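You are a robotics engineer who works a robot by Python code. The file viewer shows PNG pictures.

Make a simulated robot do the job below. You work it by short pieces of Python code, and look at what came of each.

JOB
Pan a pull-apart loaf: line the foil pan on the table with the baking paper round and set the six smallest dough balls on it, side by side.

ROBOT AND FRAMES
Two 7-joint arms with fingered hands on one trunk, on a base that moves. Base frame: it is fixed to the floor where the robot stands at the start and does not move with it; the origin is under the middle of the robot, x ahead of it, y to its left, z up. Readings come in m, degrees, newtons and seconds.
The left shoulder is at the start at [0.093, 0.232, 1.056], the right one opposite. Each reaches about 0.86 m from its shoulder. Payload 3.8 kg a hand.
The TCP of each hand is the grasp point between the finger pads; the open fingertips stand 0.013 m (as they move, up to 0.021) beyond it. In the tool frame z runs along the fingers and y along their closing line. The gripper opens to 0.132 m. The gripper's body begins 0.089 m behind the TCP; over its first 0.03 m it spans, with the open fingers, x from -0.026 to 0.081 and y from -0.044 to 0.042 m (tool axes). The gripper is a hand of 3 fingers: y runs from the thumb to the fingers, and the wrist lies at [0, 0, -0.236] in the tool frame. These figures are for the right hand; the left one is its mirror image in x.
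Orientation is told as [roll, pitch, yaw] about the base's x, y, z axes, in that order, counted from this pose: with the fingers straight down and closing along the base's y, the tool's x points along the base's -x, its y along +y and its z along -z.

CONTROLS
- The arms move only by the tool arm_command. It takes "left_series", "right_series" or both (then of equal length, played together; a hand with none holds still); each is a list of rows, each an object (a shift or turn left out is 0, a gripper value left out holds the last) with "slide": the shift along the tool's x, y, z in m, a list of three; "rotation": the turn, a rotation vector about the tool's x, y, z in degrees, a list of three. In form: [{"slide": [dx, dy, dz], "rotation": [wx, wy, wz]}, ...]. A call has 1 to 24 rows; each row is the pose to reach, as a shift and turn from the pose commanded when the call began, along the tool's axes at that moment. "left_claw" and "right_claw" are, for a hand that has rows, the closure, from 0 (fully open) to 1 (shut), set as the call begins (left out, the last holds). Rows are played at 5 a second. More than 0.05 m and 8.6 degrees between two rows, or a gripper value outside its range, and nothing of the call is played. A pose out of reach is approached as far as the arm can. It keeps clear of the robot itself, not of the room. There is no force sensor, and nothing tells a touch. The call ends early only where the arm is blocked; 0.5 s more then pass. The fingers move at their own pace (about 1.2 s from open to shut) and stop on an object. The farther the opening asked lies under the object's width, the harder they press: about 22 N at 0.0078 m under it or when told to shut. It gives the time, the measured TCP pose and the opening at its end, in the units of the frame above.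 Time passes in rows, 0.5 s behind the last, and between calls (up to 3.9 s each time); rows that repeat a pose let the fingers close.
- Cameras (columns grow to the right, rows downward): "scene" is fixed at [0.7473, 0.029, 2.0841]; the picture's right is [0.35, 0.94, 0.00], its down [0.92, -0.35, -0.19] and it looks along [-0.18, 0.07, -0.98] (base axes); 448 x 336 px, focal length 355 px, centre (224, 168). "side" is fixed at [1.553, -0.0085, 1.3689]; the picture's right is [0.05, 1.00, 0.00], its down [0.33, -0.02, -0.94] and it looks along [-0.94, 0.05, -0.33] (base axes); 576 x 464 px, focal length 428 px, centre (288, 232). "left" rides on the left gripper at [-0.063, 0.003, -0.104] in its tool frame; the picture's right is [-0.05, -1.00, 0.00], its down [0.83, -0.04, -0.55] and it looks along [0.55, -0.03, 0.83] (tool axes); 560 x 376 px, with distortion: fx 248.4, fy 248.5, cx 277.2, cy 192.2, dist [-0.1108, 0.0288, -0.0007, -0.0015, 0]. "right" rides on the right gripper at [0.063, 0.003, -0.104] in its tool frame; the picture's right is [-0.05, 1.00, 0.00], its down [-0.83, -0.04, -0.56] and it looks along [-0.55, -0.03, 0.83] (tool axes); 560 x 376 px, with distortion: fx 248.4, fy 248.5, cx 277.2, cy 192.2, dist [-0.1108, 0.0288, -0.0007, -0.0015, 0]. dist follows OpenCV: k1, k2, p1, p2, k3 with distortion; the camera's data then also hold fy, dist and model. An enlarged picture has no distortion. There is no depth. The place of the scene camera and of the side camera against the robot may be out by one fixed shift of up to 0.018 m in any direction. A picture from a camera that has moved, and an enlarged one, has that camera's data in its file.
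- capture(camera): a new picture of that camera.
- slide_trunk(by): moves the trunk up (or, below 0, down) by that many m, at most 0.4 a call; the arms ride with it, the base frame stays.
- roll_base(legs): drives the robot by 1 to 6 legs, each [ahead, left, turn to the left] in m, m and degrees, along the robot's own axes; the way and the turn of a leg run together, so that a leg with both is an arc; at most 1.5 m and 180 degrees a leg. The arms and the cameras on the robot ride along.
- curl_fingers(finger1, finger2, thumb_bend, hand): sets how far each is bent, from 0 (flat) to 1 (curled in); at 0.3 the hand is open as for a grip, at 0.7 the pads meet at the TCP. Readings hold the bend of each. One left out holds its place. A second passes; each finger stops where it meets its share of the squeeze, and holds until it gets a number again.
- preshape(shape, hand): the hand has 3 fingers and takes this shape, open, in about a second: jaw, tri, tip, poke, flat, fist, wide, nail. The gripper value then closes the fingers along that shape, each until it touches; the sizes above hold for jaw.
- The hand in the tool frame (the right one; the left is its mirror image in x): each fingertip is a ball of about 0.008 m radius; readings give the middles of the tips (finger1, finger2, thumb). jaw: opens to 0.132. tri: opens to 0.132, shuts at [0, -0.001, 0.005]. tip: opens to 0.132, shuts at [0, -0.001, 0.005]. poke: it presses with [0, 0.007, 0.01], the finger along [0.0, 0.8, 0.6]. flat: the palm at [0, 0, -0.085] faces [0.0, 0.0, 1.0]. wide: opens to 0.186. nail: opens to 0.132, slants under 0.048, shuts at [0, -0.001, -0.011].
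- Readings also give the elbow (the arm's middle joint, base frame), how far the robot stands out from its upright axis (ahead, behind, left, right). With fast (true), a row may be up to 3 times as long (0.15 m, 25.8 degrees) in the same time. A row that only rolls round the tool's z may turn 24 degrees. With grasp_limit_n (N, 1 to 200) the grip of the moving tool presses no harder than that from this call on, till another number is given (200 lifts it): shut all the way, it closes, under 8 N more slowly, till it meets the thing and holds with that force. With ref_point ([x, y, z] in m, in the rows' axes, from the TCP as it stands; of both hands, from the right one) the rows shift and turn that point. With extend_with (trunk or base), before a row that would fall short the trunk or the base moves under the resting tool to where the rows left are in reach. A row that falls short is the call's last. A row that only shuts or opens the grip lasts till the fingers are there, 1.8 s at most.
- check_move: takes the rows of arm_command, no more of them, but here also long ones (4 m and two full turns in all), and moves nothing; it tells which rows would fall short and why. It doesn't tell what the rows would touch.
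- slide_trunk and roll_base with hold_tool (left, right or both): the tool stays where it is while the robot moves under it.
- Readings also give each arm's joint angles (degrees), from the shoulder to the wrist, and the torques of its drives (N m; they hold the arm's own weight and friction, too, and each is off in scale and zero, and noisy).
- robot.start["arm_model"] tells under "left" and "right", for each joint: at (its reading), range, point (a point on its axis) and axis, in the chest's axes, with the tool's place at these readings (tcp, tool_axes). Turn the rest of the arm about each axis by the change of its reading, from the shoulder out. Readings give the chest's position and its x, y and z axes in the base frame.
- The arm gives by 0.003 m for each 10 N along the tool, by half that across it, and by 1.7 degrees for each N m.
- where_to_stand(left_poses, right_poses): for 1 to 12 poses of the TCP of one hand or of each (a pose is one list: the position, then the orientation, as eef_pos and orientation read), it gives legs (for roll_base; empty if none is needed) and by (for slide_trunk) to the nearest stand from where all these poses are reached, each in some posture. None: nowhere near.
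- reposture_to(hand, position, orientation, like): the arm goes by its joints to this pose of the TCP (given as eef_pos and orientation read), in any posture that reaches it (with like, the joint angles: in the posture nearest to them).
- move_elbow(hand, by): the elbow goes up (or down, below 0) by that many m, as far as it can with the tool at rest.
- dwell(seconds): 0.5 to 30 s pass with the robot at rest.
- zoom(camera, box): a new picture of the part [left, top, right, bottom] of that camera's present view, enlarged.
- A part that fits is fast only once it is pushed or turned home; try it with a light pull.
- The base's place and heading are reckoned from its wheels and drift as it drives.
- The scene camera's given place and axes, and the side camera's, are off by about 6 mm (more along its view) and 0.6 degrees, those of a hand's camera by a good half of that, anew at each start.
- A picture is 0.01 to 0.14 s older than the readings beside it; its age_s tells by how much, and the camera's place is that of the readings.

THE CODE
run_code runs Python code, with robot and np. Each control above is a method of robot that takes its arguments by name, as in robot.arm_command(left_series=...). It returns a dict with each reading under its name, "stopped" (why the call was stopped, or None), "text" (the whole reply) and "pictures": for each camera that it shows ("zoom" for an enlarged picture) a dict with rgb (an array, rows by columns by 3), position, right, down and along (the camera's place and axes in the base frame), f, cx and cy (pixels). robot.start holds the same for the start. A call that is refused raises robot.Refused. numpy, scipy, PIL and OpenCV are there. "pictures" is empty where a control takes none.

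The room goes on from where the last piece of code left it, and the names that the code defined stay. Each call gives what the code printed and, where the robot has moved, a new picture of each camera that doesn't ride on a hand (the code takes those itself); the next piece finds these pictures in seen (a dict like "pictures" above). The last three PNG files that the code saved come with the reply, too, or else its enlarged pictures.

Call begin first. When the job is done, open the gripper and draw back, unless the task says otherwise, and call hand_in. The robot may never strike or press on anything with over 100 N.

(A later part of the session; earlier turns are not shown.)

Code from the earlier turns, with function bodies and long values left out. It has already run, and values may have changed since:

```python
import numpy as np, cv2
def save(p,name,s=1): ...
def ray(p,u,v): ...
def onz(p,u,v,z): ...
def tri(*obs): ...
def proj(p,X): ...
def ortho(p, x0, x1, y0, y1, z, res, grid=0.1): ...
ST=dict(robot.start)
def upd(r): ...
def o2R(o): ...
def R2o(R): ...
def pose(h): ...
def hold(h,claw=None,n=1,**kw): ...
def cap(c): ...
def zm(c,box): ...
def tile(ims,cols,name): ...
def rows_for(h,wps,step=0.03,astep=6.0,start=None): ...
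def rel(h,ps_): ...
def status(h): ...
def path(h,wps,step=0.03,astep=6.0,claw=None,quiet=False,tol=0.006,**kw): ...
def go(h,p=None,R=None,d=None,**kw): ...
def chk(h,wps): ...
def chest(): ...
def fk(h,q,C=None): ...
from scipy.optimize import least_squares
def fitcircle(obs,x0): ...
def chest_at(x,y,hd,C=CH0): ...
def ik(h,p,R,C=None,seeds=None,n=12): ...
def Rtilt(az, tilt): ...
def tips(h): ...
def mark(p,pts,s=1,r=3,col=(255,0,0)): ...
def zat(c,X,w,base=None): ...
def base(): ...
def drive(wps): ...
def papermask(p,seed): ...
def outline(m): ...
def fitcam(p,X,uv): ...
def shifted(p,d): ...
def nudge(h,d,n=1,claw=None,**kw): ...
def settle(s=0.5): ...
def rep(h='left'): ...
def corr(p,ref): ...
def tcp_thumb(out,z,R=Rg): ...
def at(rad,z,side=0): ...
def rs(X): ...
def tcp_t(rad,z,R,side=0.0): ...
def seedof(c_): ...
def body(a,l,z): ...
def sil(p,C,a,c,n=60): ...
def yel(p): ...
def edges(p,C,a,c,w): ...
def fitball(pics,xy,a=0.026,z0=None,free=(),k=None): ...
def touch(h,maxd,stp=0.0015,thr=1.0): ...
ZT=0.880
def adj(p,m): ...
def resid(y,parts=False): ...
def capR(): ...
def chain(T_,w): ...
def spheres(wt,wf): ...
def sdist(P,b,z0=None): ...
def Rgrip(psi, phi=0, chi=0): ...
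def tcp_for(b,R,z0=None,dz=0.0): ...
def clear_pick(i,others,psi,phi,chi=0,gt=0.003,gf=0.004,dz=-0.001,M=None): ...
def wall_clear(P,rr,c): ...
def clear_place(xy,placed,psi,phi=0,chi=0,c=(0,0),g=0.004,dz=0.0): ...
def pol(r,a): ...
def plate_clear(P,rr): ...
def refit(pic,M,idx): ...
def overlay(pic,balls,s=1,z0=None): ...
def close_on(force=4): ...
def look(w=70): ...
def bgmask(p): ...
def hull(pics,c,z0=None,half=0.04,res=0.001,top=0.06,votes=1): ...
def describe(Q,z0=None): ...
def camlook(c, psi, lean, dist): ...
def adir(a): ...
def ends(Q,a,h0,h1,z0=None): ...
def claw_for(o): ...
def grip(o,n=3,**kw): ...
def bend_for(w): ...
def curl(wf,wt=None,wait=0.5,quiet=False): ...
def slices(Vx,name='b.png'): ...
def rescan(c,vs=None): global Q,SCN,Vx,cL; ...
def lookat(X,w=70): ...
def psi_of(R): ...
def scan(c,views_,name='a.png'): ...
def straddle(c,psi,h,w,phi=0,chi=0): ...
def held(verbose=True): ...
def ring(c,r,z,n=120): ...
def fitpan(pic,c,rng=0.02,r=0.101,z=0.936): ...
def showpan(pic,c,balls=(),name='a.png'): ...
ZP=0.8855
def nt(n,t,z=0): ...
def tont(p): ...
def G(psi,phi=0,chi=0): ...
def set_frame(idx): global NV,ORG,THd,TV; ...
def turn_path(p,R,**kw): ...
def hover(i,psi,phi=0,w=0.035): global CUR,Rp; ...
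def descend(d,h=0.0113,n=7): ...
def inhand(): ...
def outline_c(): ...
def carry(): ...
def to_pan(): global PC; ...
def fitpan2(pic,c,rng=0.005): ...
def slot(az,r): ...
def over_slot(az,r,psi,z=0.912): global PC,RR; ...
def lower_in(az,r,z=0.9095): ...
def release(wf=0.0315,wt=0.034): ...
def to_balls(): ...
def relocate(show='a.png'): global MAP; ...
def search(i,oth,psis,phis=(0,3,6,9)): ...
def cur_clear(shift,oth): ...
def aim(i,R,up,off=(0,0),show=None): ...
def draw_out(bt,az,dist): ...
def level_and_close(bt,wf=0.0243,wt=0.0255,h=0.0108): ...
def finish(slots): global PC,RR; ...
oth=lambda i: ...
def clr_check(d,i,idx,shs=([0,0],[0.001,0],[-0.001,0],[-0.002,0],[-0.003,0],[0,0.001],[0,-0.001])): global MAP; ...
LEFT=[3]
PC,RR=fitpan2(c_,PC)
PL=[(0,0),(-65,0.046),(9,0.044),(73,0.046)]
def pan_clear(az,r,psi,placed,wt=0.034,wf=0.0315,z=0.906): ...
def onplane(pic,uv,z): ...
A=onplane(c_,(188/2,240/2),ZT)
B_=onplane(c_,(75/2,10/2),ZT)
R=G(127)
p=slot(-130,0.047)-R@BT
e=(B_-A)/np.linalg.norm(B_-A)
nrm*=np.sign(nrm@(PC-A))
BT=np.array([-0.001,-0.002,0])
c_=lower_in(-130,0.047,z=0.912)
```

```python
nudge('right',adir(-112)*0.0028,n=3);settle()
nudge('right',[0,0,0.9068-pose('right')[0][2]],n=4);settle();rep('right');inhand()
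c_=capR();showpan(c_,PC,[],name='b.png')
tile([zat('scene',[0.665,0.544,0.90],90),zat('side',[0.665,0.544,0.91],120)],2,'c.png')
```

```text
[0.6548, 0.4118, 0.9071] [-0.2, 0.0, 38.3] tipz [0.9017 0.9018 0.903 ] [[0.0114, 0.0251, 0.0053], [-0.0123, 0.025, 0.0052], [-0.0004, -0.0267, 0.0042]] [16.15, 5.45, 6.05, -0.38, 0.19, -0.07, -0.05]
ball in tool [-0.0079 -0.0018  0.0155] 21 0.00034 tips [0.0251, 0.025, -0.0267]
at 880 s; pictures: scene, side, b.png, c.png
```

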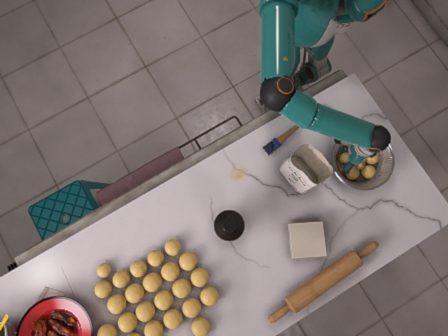

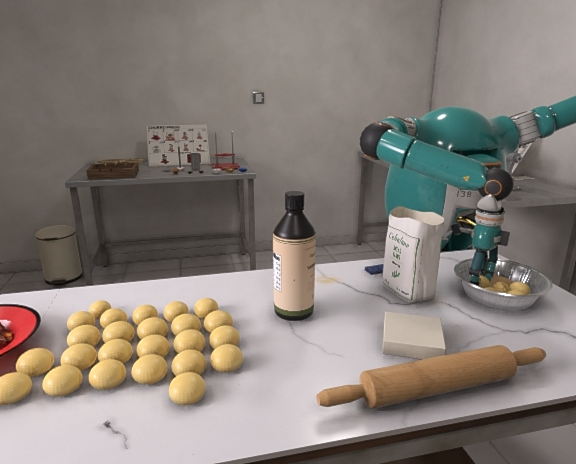

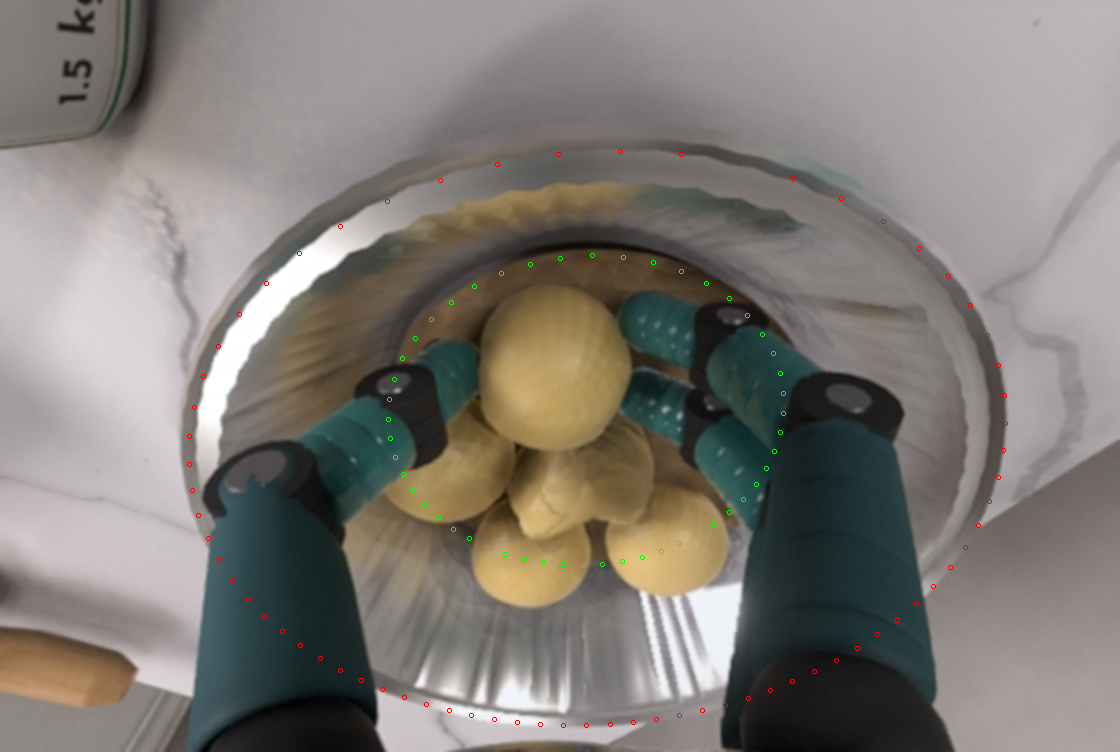

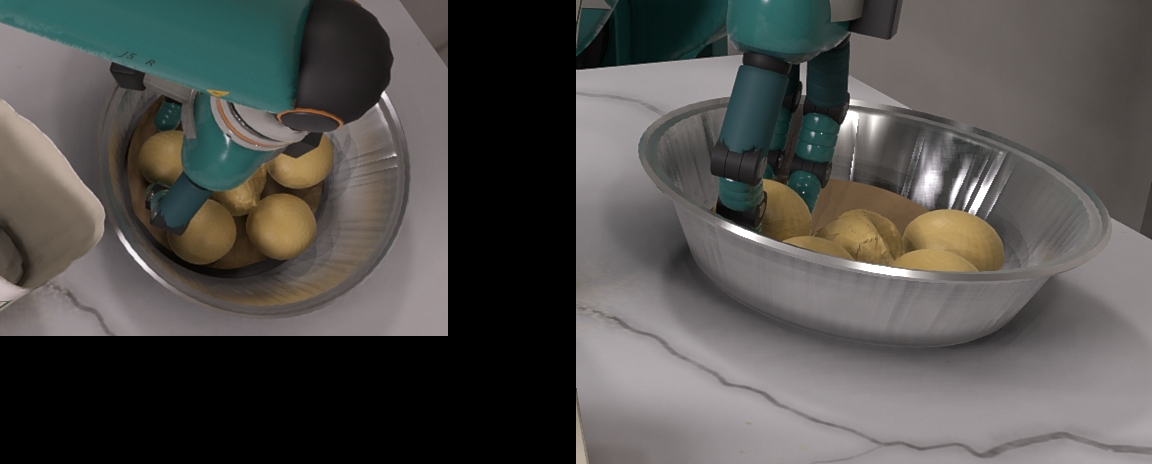

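```python
nudge('right',[0,0,-0.0013],n=2);settle();rep('right')
a=release(wf=0.031,wt=0.033)
b=capR()
tile([a,b],2,'a.png')
c_=finish(PL+[(-130,0.047)])
tile([zat('scene',[0.665,0.544,0.90],90),zat('side',[0.665,0.544,0.91],120)],2,'b.png')
```

```text
[0.6528, 0.4097, 0.9067] [-0.2, 0.0, 38.3] tipz [0.9013 0.9014 0.9026] [[0.0114, 0.0251, 0.0053], [-0.0123, 0.025, 0.0052], [-0.0004, -0.0267, 0.0042]] [16.15, 4.75, 6.13, -0.6, 0.2, -0.03, -0.02]
asked 0.028 0.03 opening 0.0438 [[0.012, 0.0285, 0.0053], [-0.0118, 0.0281, 0.0051], [0.0, -0.0296, 0.0045]] [0.58, 0.58, 0.57]
asked 0.031 0.033 opening 0.0505 [[0.0119, 0.0316, 0.0049], [-0.0121, 0.0307, 0.0051], [0.0007, -0.0343, 0.0041]] [0.56, 0.56, 0.55]
pan [0.6851 0.4428] r 0.104 2007
at 892 s; pictures: scene, side, a.png, c.png, b.png
```

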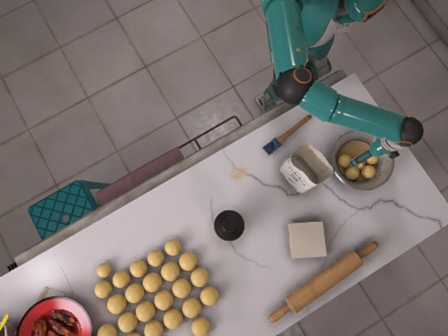

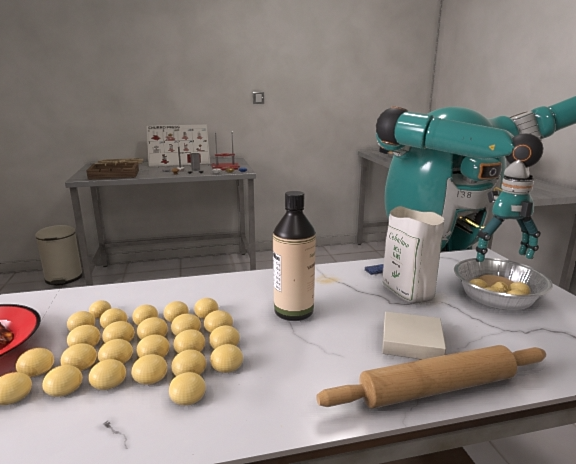

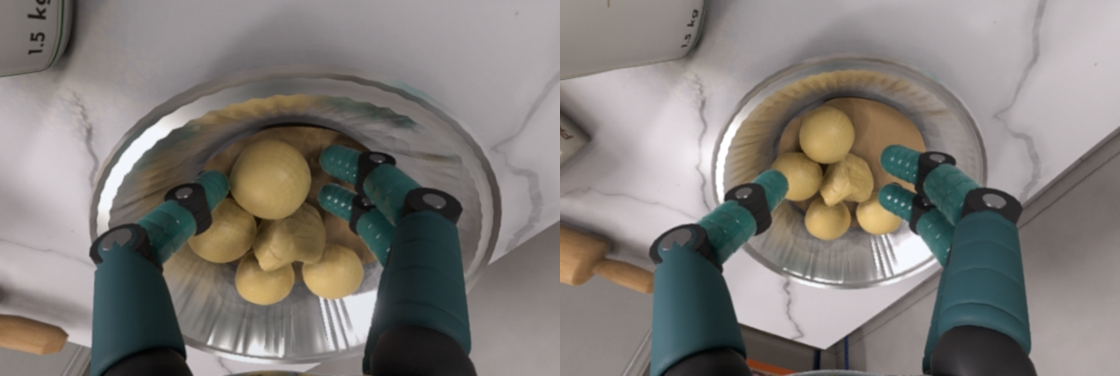

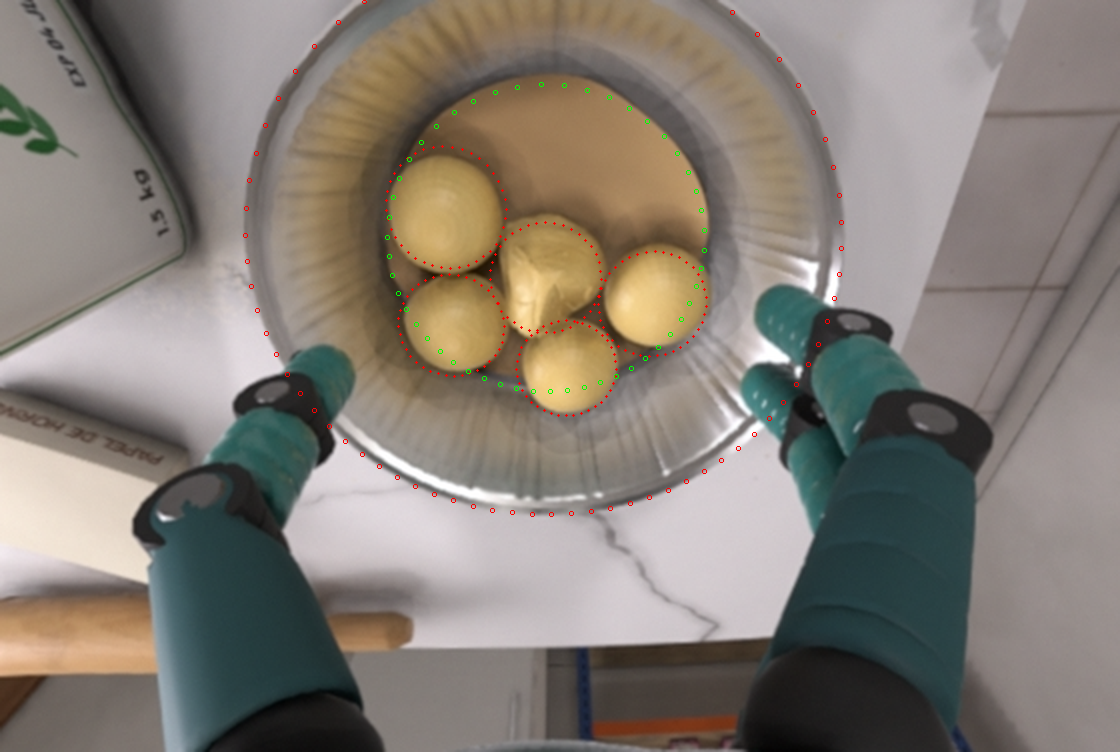

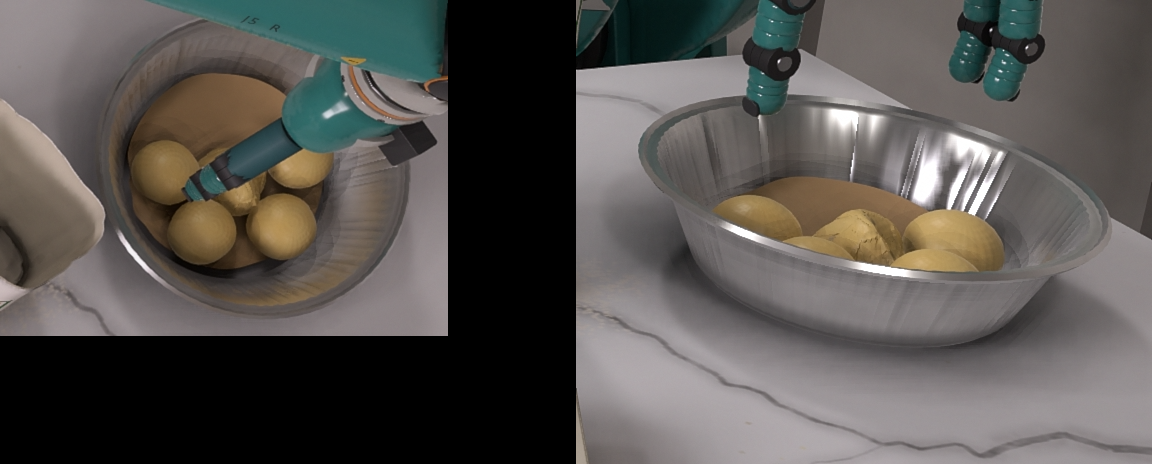

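```python
PL=[(0,0),(-65,0.045),(9,0.044),(74,0.046),(-127,0.0475)]
to_balls();relocate('b.png')
for i in LEFT:
    r=search(i,oth(i),range(60,232,4))
    print(i,r[:8])
```

```text
SHORT err 0.006 0.5
time: 893.6
left_eef_pos: [0.5053, 0.8962, 1.2194]
left_orientation: [25.2, 0.0, -106.2]
left_opening: 0.0898
left_shape: jaw
left_bend: [0.42, 0.42, 0.43]
left_fingertips: [[-0.0117, 0.054, 0.0052], [0.0119, 0.054, 0.0063], [-0.0001, -0.0543, 0.0045]]
left_joint angles: [114.5, 94.1, -65.2, 123.3, 111.3, -87.9, 42.0]
left_joint torques: [8.08, -0.12, 4.71, -2.42, -0.15, 0.26, 0.07]
left_elbow: [0
right pos [0.5438, 0.5483, 0.9996] ori [0.1, -0.2, 0.8] open 0.1047 q [104.1, 54.3, -85.0, 109.8, 102.2, -80.0, -13.9] elbow [0.4459, 0.2676, 1.2818]
Traceback (most recent call last):
  File "code145", line 2, in <module>
    to_balls();relocate('b.png')
    ~~~~~~~~^^
  File "code111", line 4, in to_balls
    path('right',[(body(0.405,-0.10,1.0),Rgrip(90+base()[2]))],step=0.03,quiet=True)
    ~~~~^^^^^^^^^^^^^^^^^^^^^^^^^^^^^^^^^^^^^^^^^^^^^^^^^^^^^^^^^^^^^^^^^^^^^^^^^^^^
  File "code8", line 29, in path
    raise RuntimeError('move fell short')
RuntimeError: move fell short
at 894 s; pictures: scene, side
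```

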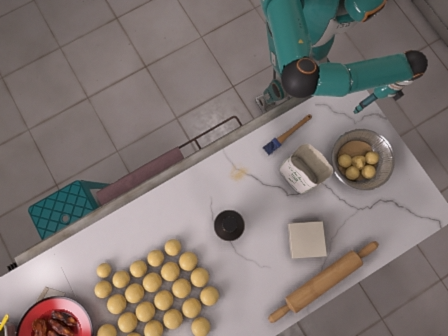

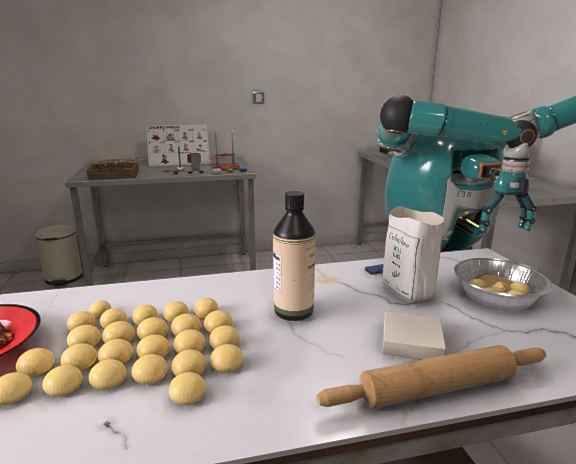

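```python
settle(0.5);rep('right');print(ST.get('stopped'),base(),tont(base()),tont(pose('right')[0]),body(0.405,-0.10,1.0))
print(ST['text'][-700:])
```

```text
[0.5439, 0.5479, 0.9998] [0.2, -0.1, 0.8] tipz [0.995  0.9951 0.9955] [[0.012, 0.06, 0.005], [-0.012, 0.0604, 0.0049], [0.0001, -0.0622, 0.0041]] [14.56, 3.71, 6.05, -1.02, 0.24, -0.03, 0.0]
None [0.1309 0.6387 1.2   ] [0.203 0.621] [0.614 0.519] [0.53790542 0.54720361 1.        ]
4, 0.06]
left_elbow: [0.2874, 0.4192, 1.2295]
right_eef_pos: [0.294, -0.0792, 1.2068]
right_orientation: [-0.1, 0.0, 0.0]
right_opening: 0.1321
right_shape: jaw
right_bend: [0.3, 0.3, 0.3]
right_fingertips: [[0.0121, 0.0744, 0.0057], [-0.0119, 0.0742, 0.0056], [0.0002, -0.075, 0.0046]]
right_joint angles: [166.3, 58.4, -68.1, 95.6, 143.8, -115.2, 1.6]
right_joint torques: [9.02, 0.5, 3.28, -3.52, 0.2, -0.01, -0.04]
right_elbow: [0.2853, -0.3411, 1.2911]
trunk travel left (down, up): [-0.339, 0.142]
robot x, y, heading: [0.001, 0.0011, -0.1]
stands out: [0.422, 0.28, 0.489, 0.409]
chest position: [0.048, 0.0, 1.0384]
chest axes: [[0.8667, 0.0, -0.4988], [0.0, 1.0, 0.0], [0.4988, 0.0, 0.8667]]
at 894 s; pictures: scene, side
```

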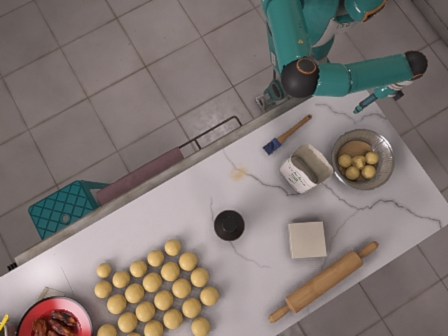

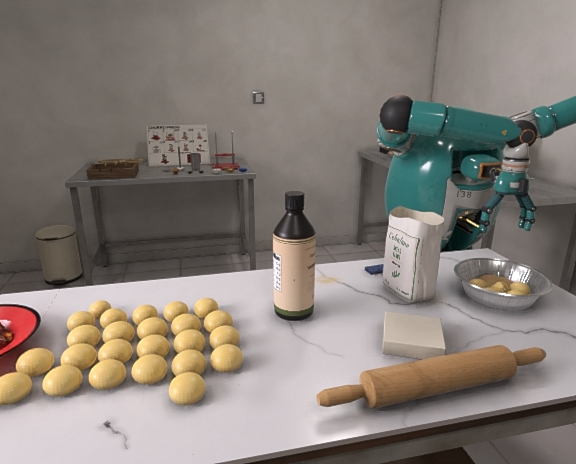

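```python
drive([(0.130,0.58,None),(0.138,-0.20,None)])
relocate('b.png')
for i in LEFT:
    r=search(i,oth(i),range(60,232,4))
    print(i,r[:8])
```

```text
base [ 0.0833 -0.1797 -0.1   ] [ 0.135 -0.196] t 902.1
map shift [-0.0136 -0.0065] turn -1.31 resid mm {3: 0.8, 6: 1.1, 7: 1.0, 8: 1.8, 9: 0.3, 10: 0.7, 12: 0.8, 13: 0.7, 14: 0.3, 15: 0.7}
frame [-0.058  0.024  0.   ] 0.16 base true [ 0.141 -0.204] heading -0.3
3 [(7.6, 100, 0), (7.6, 96, 0), (6.8, 104, 0), (6.6, 92, 0), (5.7, 104, 3), (5.7, 100, 3), (5.7, 96, 3), (5.7, 92, 3)]
at 905 s; pictures: scene, side, b.png
```

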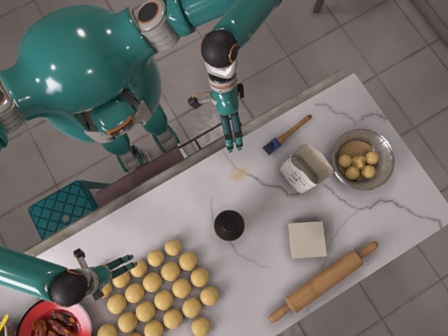

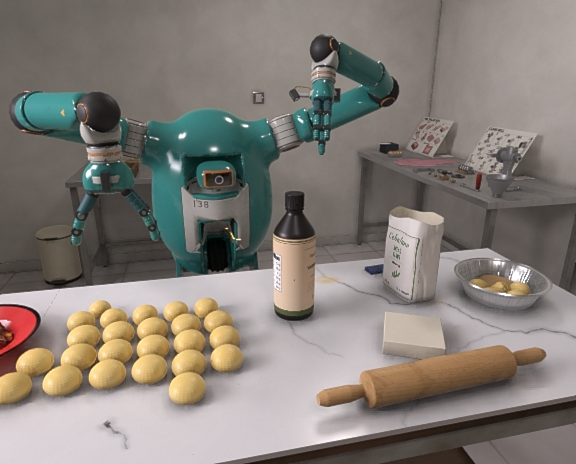

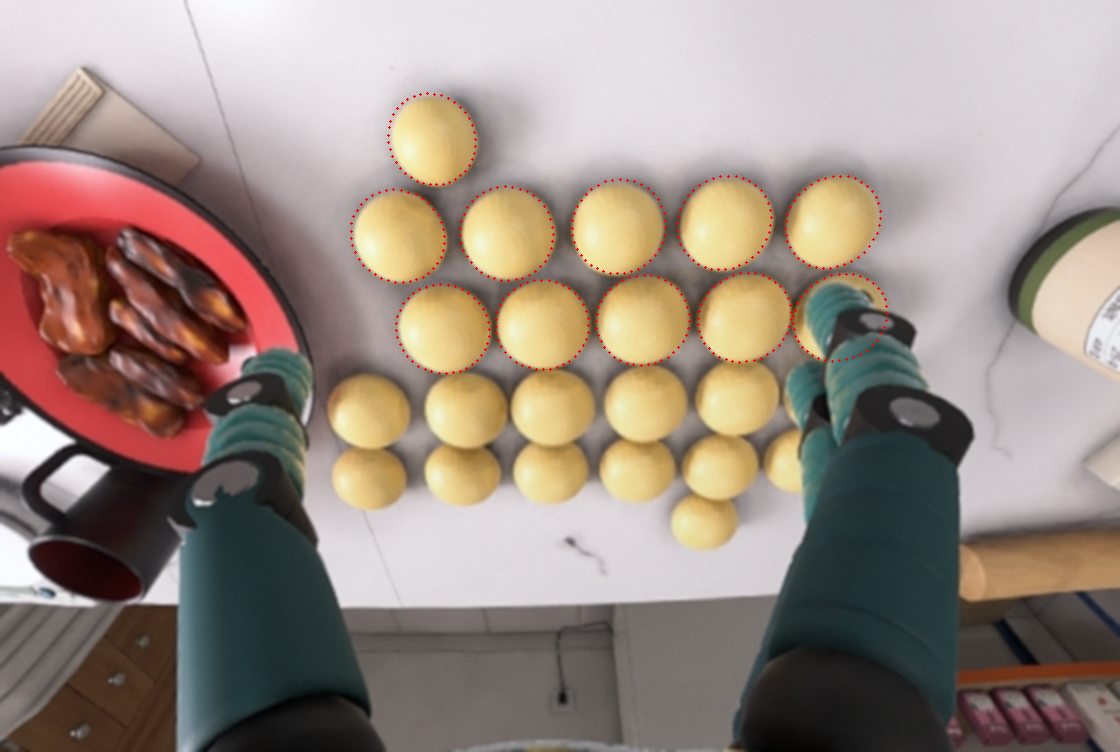

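```python
pic=capR()
def onplane2(pic,uv,z,x0=(0.75,-0.35)):
    return least_squares(lambda x:proj(pic,np.array([[x[0],x[1],z]]))[0]-np.array(uv),x0).x
for nm,(u,v,w) in {'small':(433,139,86),'r2':(619,228,90),'r3':(544,324,91),'r4a':(370,411,82),'r4b':(466,411,82),'r4c':(553,407,83),'r4d':(646,403,82),'r4e':(738,398,82),'r5a':(369,479,74),'r5b':(463,474,75),'r5c':(550,472,74),'r5d':(638,470,74),'r5e':(720,467,75),'r6':(705,522,68)}.items():
    z=ZT+0.022;a=onplane2(pic,((u-w/2)/2,v/2),z);b=onplane2(pic,((u+w/2)/2,v/2),z);print(nm,round(float(np.linalg.norm(a-b))*1000,1))
d=hover(3,98,0,w=0.036)
bt=descend(d,h=0.0115)
tile(list(look()),2,'b.png')
```

```text
small 44.8
r2 51.1
r3 57.0
r4a 59.8
r4b 58.1
r4c 58.2
r4d 58.2
r4e 60.2
r5a 60.4
r5b 58.7
r5c 57.4
r5d 58.2
r5e 60.9
r6 60.7
ball 3 moved by [-0.0034  0.0001] 60 0.0005
ball 3 moved by [ 0.0004 -0.0001] 60 0.00043
left over [0.0018 0.0001 0.0002]
tips h [0.0126 0.0126 0.0127] ball in tool [ 0.0018  0.0018 -0.0011] [14.73, 5.0, 5.9, -0.47, 0.2, -0.03, -0.04]
at 913 s; pictures: scene, side, a.png, b.png
```

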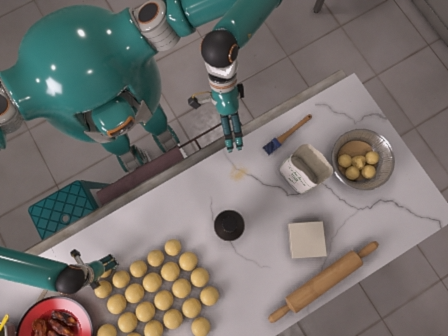

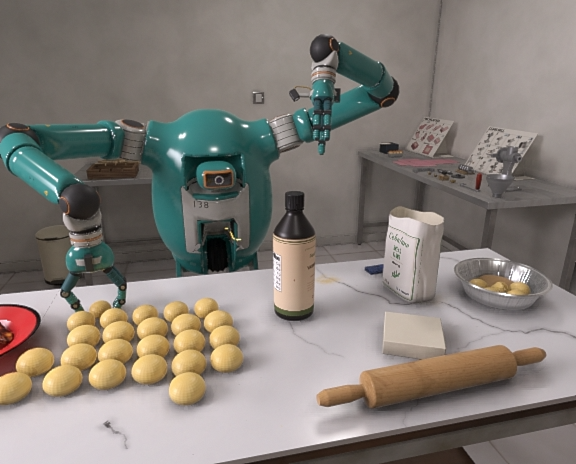

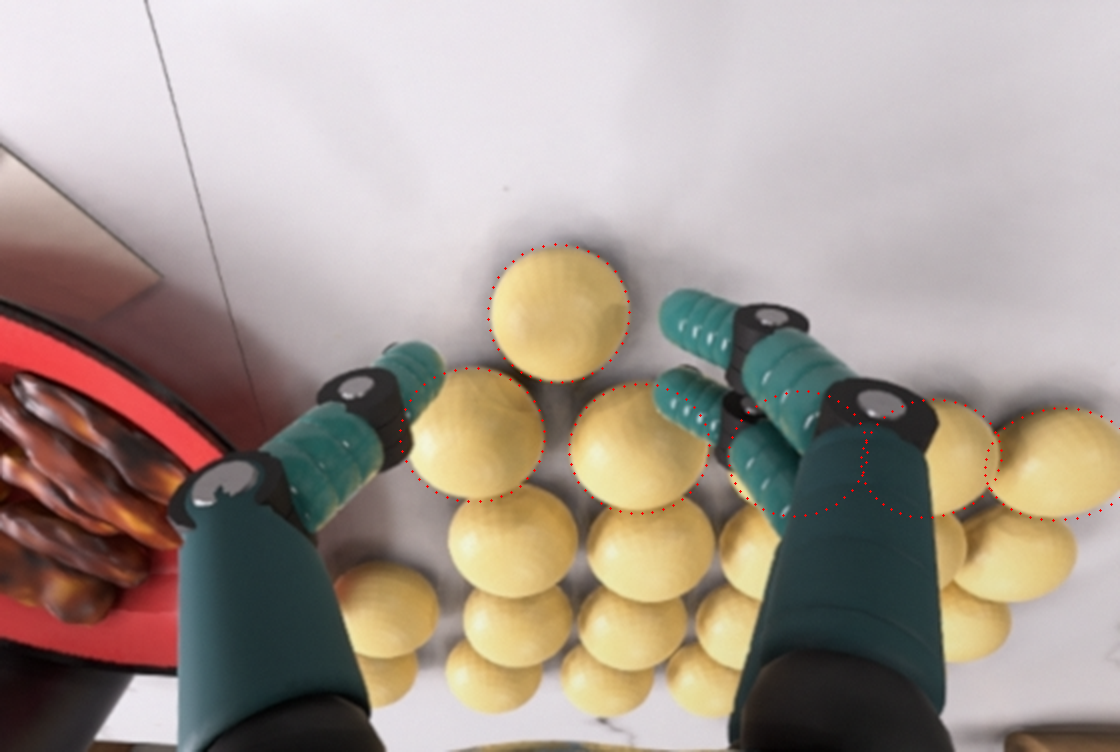

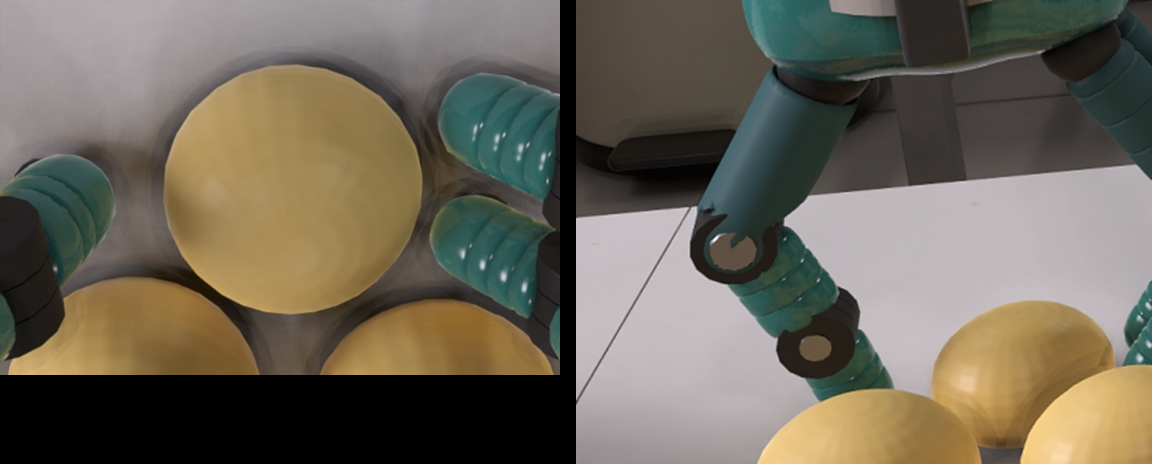

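```python
level_and_close(bt+[0,0.0008,0],wf=0.0243,wt=0.0254,h=0.0106)
```

```text
tips h [0.0096 0.0096 0.0097] [14.48, 4.65, 6.0, -0.42, 0.21, -0.04, -0.05]
asked 0.0285 0.031 opening 0.0482 [[0.0122, 0.0291, 0.0043], [-0.0119, 0.0302, 0.0046], [0.0, -0.0329, 0.0042]] [0.57, 0.57, 0.56]
asked 0.0243 0.0254 opening 0.0391 [[0.0114, 0.0253, 0.0048], [-0.012, 0.0248, 0.0054], [0.0006, -0.0278, 0.0041]] [0.6, 0.59, 0.58]
ball in tool [-0.0055 -0.0019  0.0062] 44 0.00035 tips [0.0253, 0.0248, -0.0278]
at 921 s; pictures: scene, side, a.png
```

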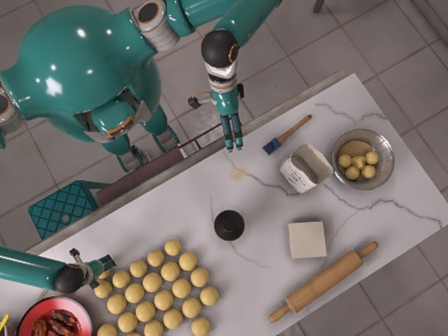

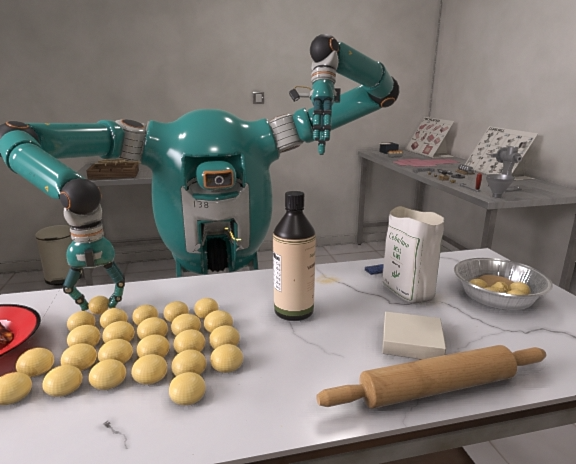

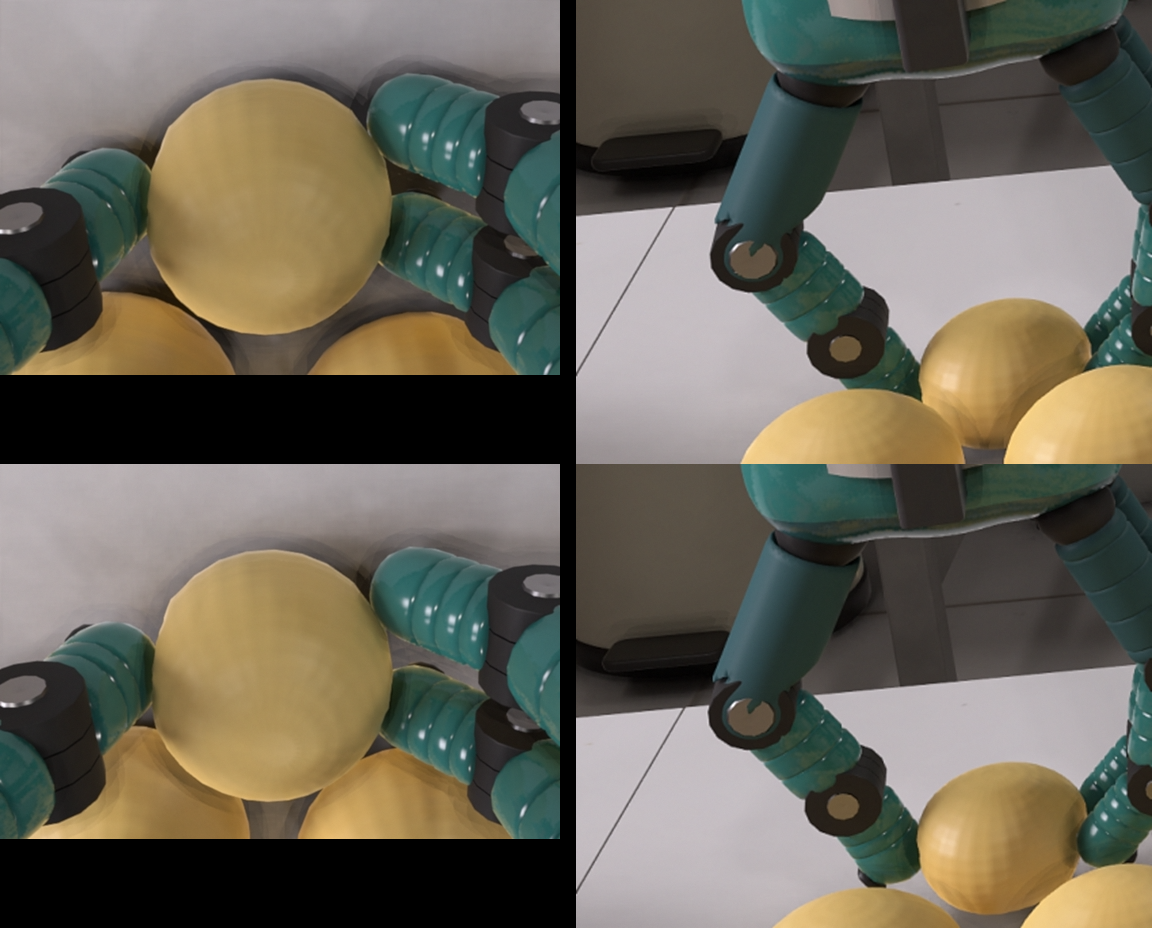

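```python
nudge('right',adir(180)*0.03+[0,0,0.003],n=8);settle(1.0);outline_c();ims=list(look());settle(4.0);outline_c();ims+=list(look());inhand();tile(ims,2,'a.png');rep('right')
```

```text
area 69921 cm 259.3 212.3 rows 60 364 cols 119 407
area 69822 cm 259.3 211.8 rows 59 363 cols 119 406
ball in tool [-0.0056 -0.0029  0.0029] 60 0.0007 tips [0.0253, 0.0248, -0.0278]
[0.5434, -0.4609, 0.9093] [0.3, 0.1, 8.0] tipz [0.9047 0.904  0.9051] [[0.0114, 0.0253, 0.0048], [-0.012, 0.0248, 0.0054], [0.0006, -0.0278, 0.0041]] [13.9, 4.75, 6.15, -0.44, 0.19, -0.02, -0.03]
at 928 s; pictures: scene, side, a.png
```

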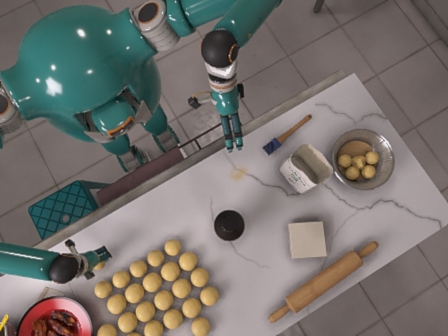

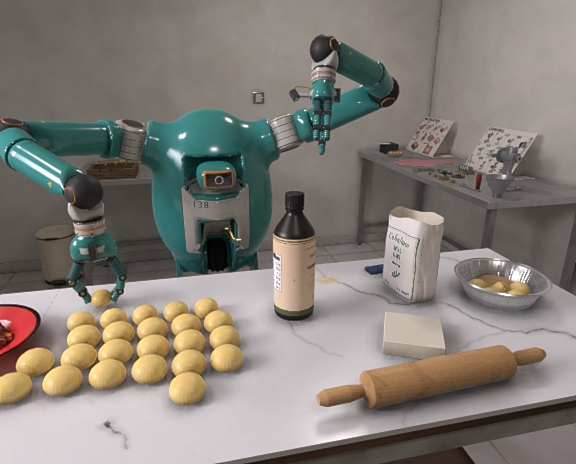

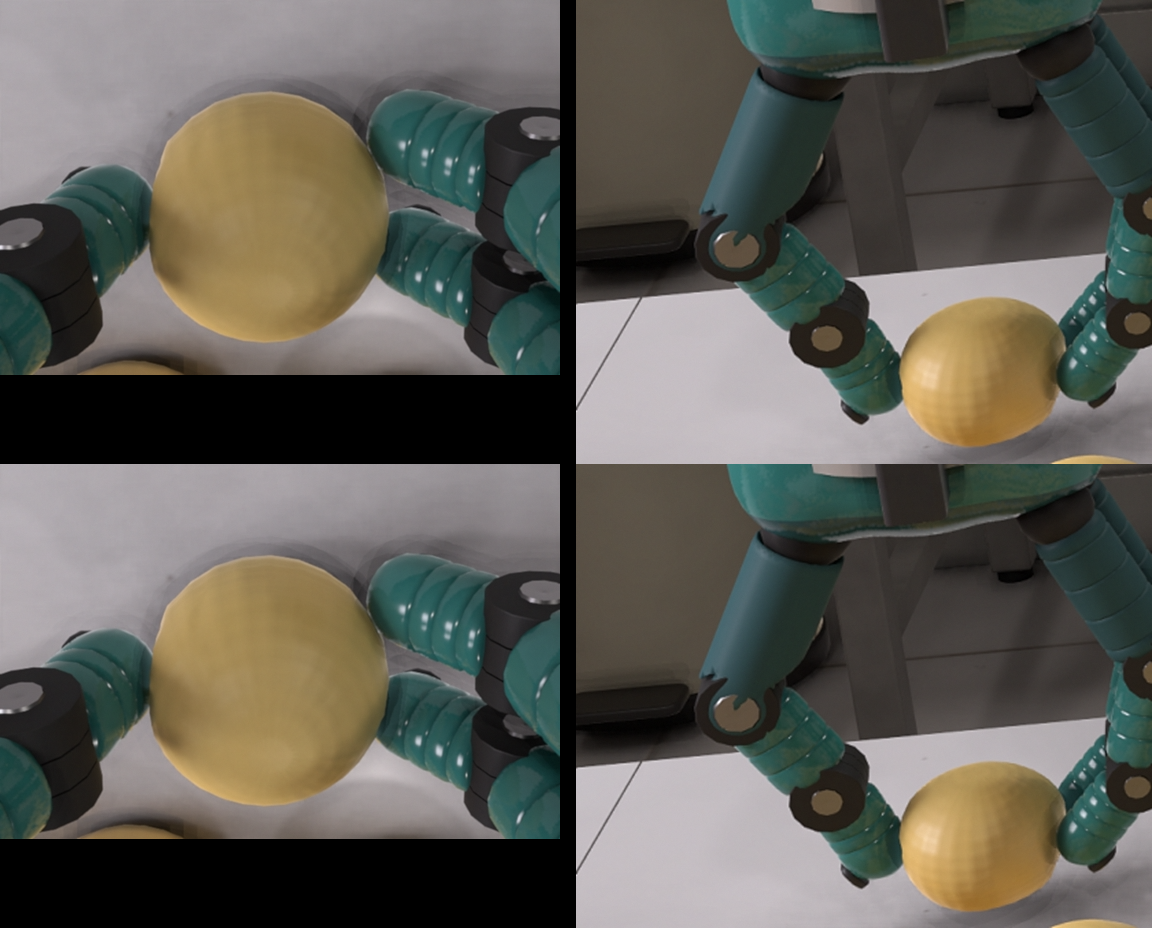

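```python
settle(8.0);outline_c()
nudge('right',adir(90)*0.02,n=2);nudge('right',adir(-90)*0.01,n=1);settle(1.0);outline_c();tile(list(look()),2,'a.png')
```

```text
area 69142 cm 258.6 211.7 rows 59 363 cols 119 406
area 69161 cm 258.6 211.7 rows 60 363 cols 119 406
at 939 s; pictures: scene, side, a.png
```

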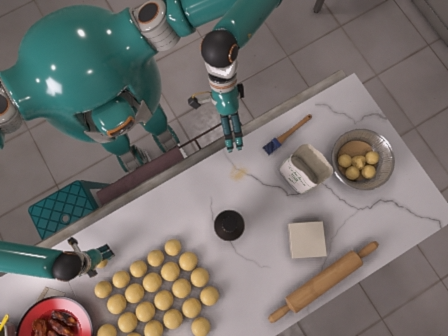

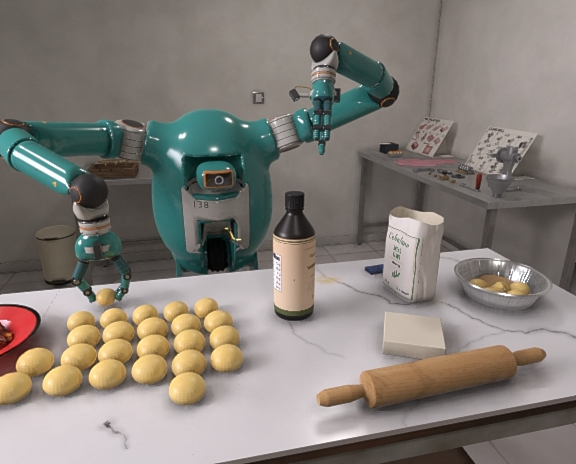

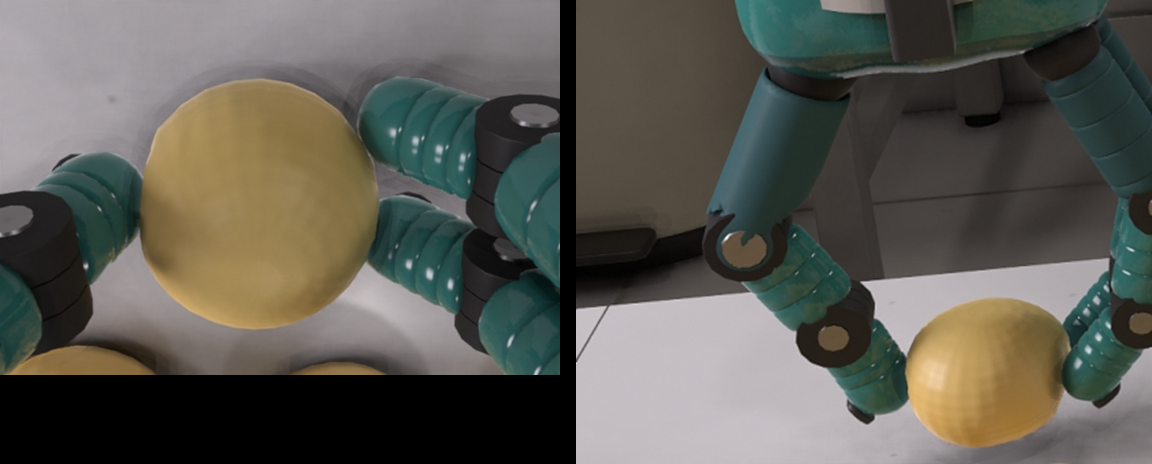

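```python
nudge('right',[0,0,0.022],n=6)
LEFT=[]
c_=carry()
tile(list(look()),2,'a.png')
```

```text
area 67141 cm 263.0 213.2 rows 61 363 cols 121 407
ball in tool [-0.0053 -0.0038  0.0033] 56 0.00042 tips [0.0253, 0.0248, -0.0278]
base [ 0.0803  0.2056 -0.9   ] [0.139 0.181] t 949.7
area 68371 cm 260.1 212.1 rows 61 362 cols 122 406
ball in tool [-0.0051 -0.0045  0.0041] 56 0.00051 tips [0.0253, 0.0248, -0.0278]
hand [0.553 0.033]
at 950 s; pictures: scene, side, a.png
```

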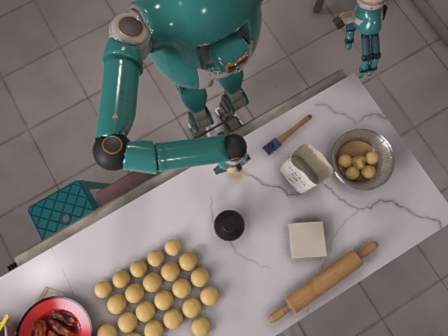

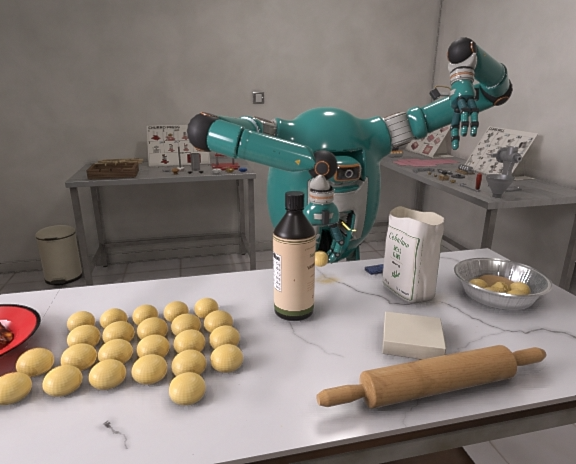

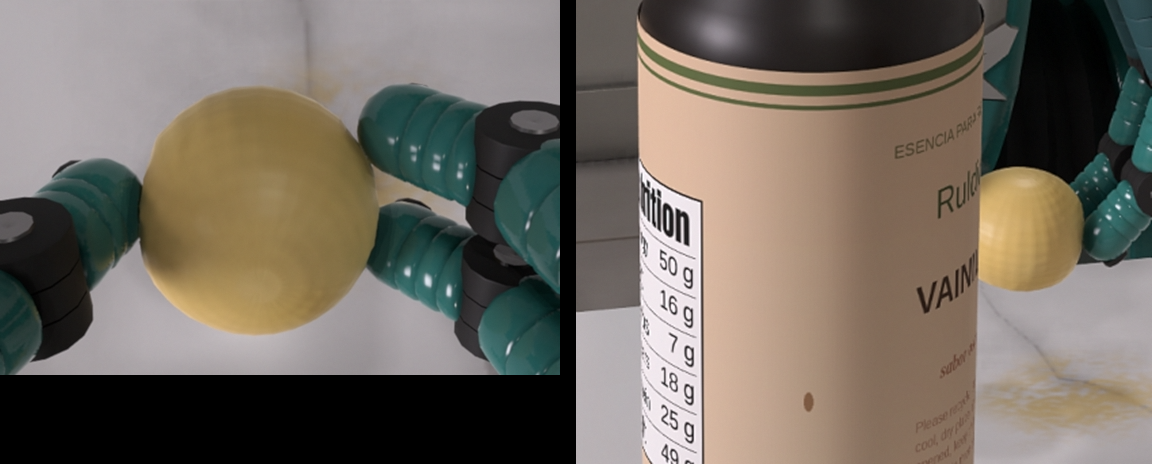

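```python
c_=to_pan();PC,RR=fitpan2(c_,PC);outline_c()
BT=np.array([-0.003,-0.0025,0])
showpan(c_,PC,[[*slot(a_,r_)[:2],0.0225] for a_,r_ in PL+[(158,0.0485)]],name='a.png')
for a6 in (150,153,156,159,162,165):
    for r6 in (0.047,0.049):
        b6=sorted([(pan_clear(a6,r6,ps,PL,wt=0.033,wf=0.030).min(),ps) for ps in range(40,90,2)],reverse=True)[0]
        print(a6,r6,b6[1],pan_clear(a6,r6,b6[1],PL,wt=0.033,wf=0.030))
```

```text
base [ 0.0809  0.6175 -0.9   ] [0.141 0.593] t 954.0
base [ 0.1415  0.6472 -0.7   ] [0.202 0.623] t 957.8
ball in tool [-0.0057 -0.0038  0.0064] 49 0.00057 tips [0.0253, 0.0248, -0.0278]
ball in tool [-0.0083 -0.0027  0.0074] 42 0.00031 tips [0.0253, 0.0248, -0.0278]
pan [0.696  0.4316] [0.755 0.405] 1814
pan [0.696  0.4316] r 0.104 1814
area 101066 cm 224.2 164.4 rows 0 363 cols 0 404
150 0.047 62 [19.6 54.7 43.1 -1.6 14.  -1. ]
150 0.049 60 [20.1 57.8 43.9 -0.8 17.  -1.8]
153 0.047 64 [19.1 53.7 44.   0.2 12.1 -0.7]
153 0.049 60 [18.5 58.  43.7 -0.5 16.3 -0.7]
156 0.047 64 [17.5 53.8 43.8  0.6 11.3  0.4]
156 0.049 60 [16.8 58.1 43.4 -0.2 15.5  0.5]
159 0.047 64 [15.9 53.9 43.5  0.9 10.6  1.6]
159 0.049 62 [16.3 57.  44.3  1.5 13.6  0.9]
162 0.047 66 [15.3 52.8 44.3  2.5  8.7  2. ]
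162 0.049 62 [14.6 57.  43.7  1.9 12.9  2.1]
165 0.047 66 [13.7 52.8 43.9  2.9  8.   3.2]
165 0.049 64 [14.  55.9 44.5  3.5 11.   2.5]
at 962 s; pictures: scene, side, a.png
```

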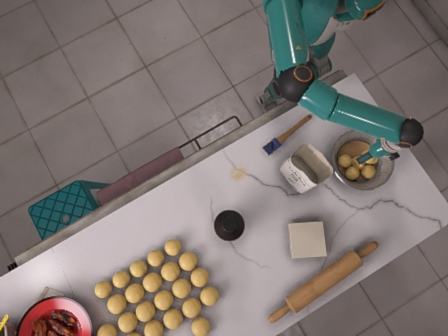

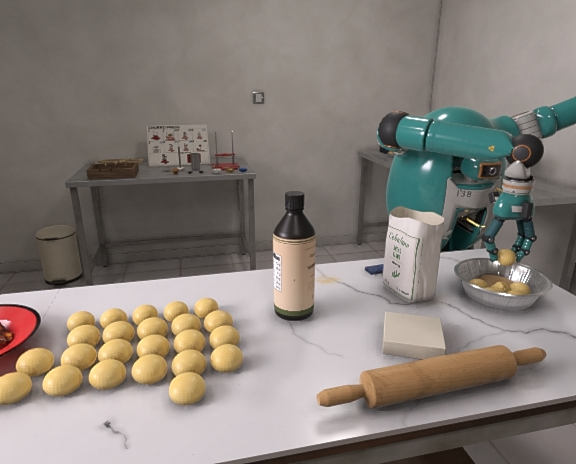

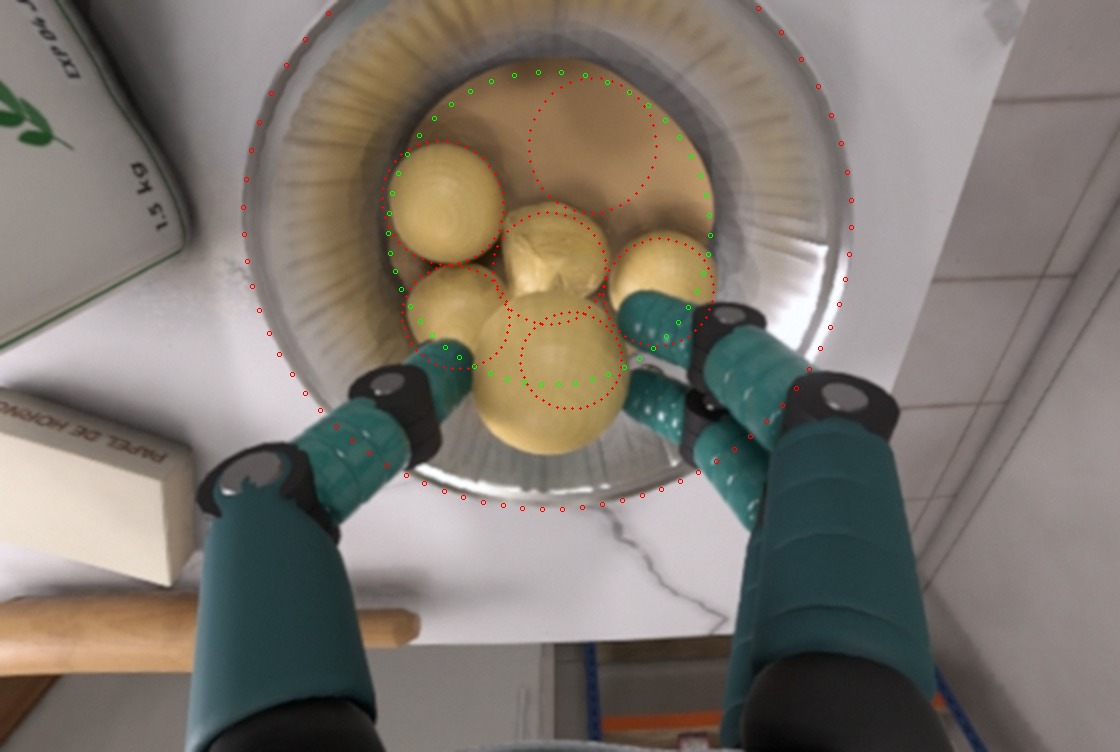

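```python
PC0=PC.copy()
c_=over_slot(165,0.0475,66)
print(PC-PC0)
showpan(c_,PC,[[*slot(a_,r_)[:2],0.0225] for a_,r_ in PL+[(165,0.0475)]],name='a.png')
tile([zat('scene',[0.665,0.544,0.90],90),zat('side',[0.665,0.544,0.91],120)],2,'c.png')
```

```text
pan [0.694  0.4301] r 0.104 2328
pan [0.6955 0.4306] r 0.1055 2065
[-0.0005 -0.001 ]
at 966 s; pictures: scene, side, a.png, c.png
```

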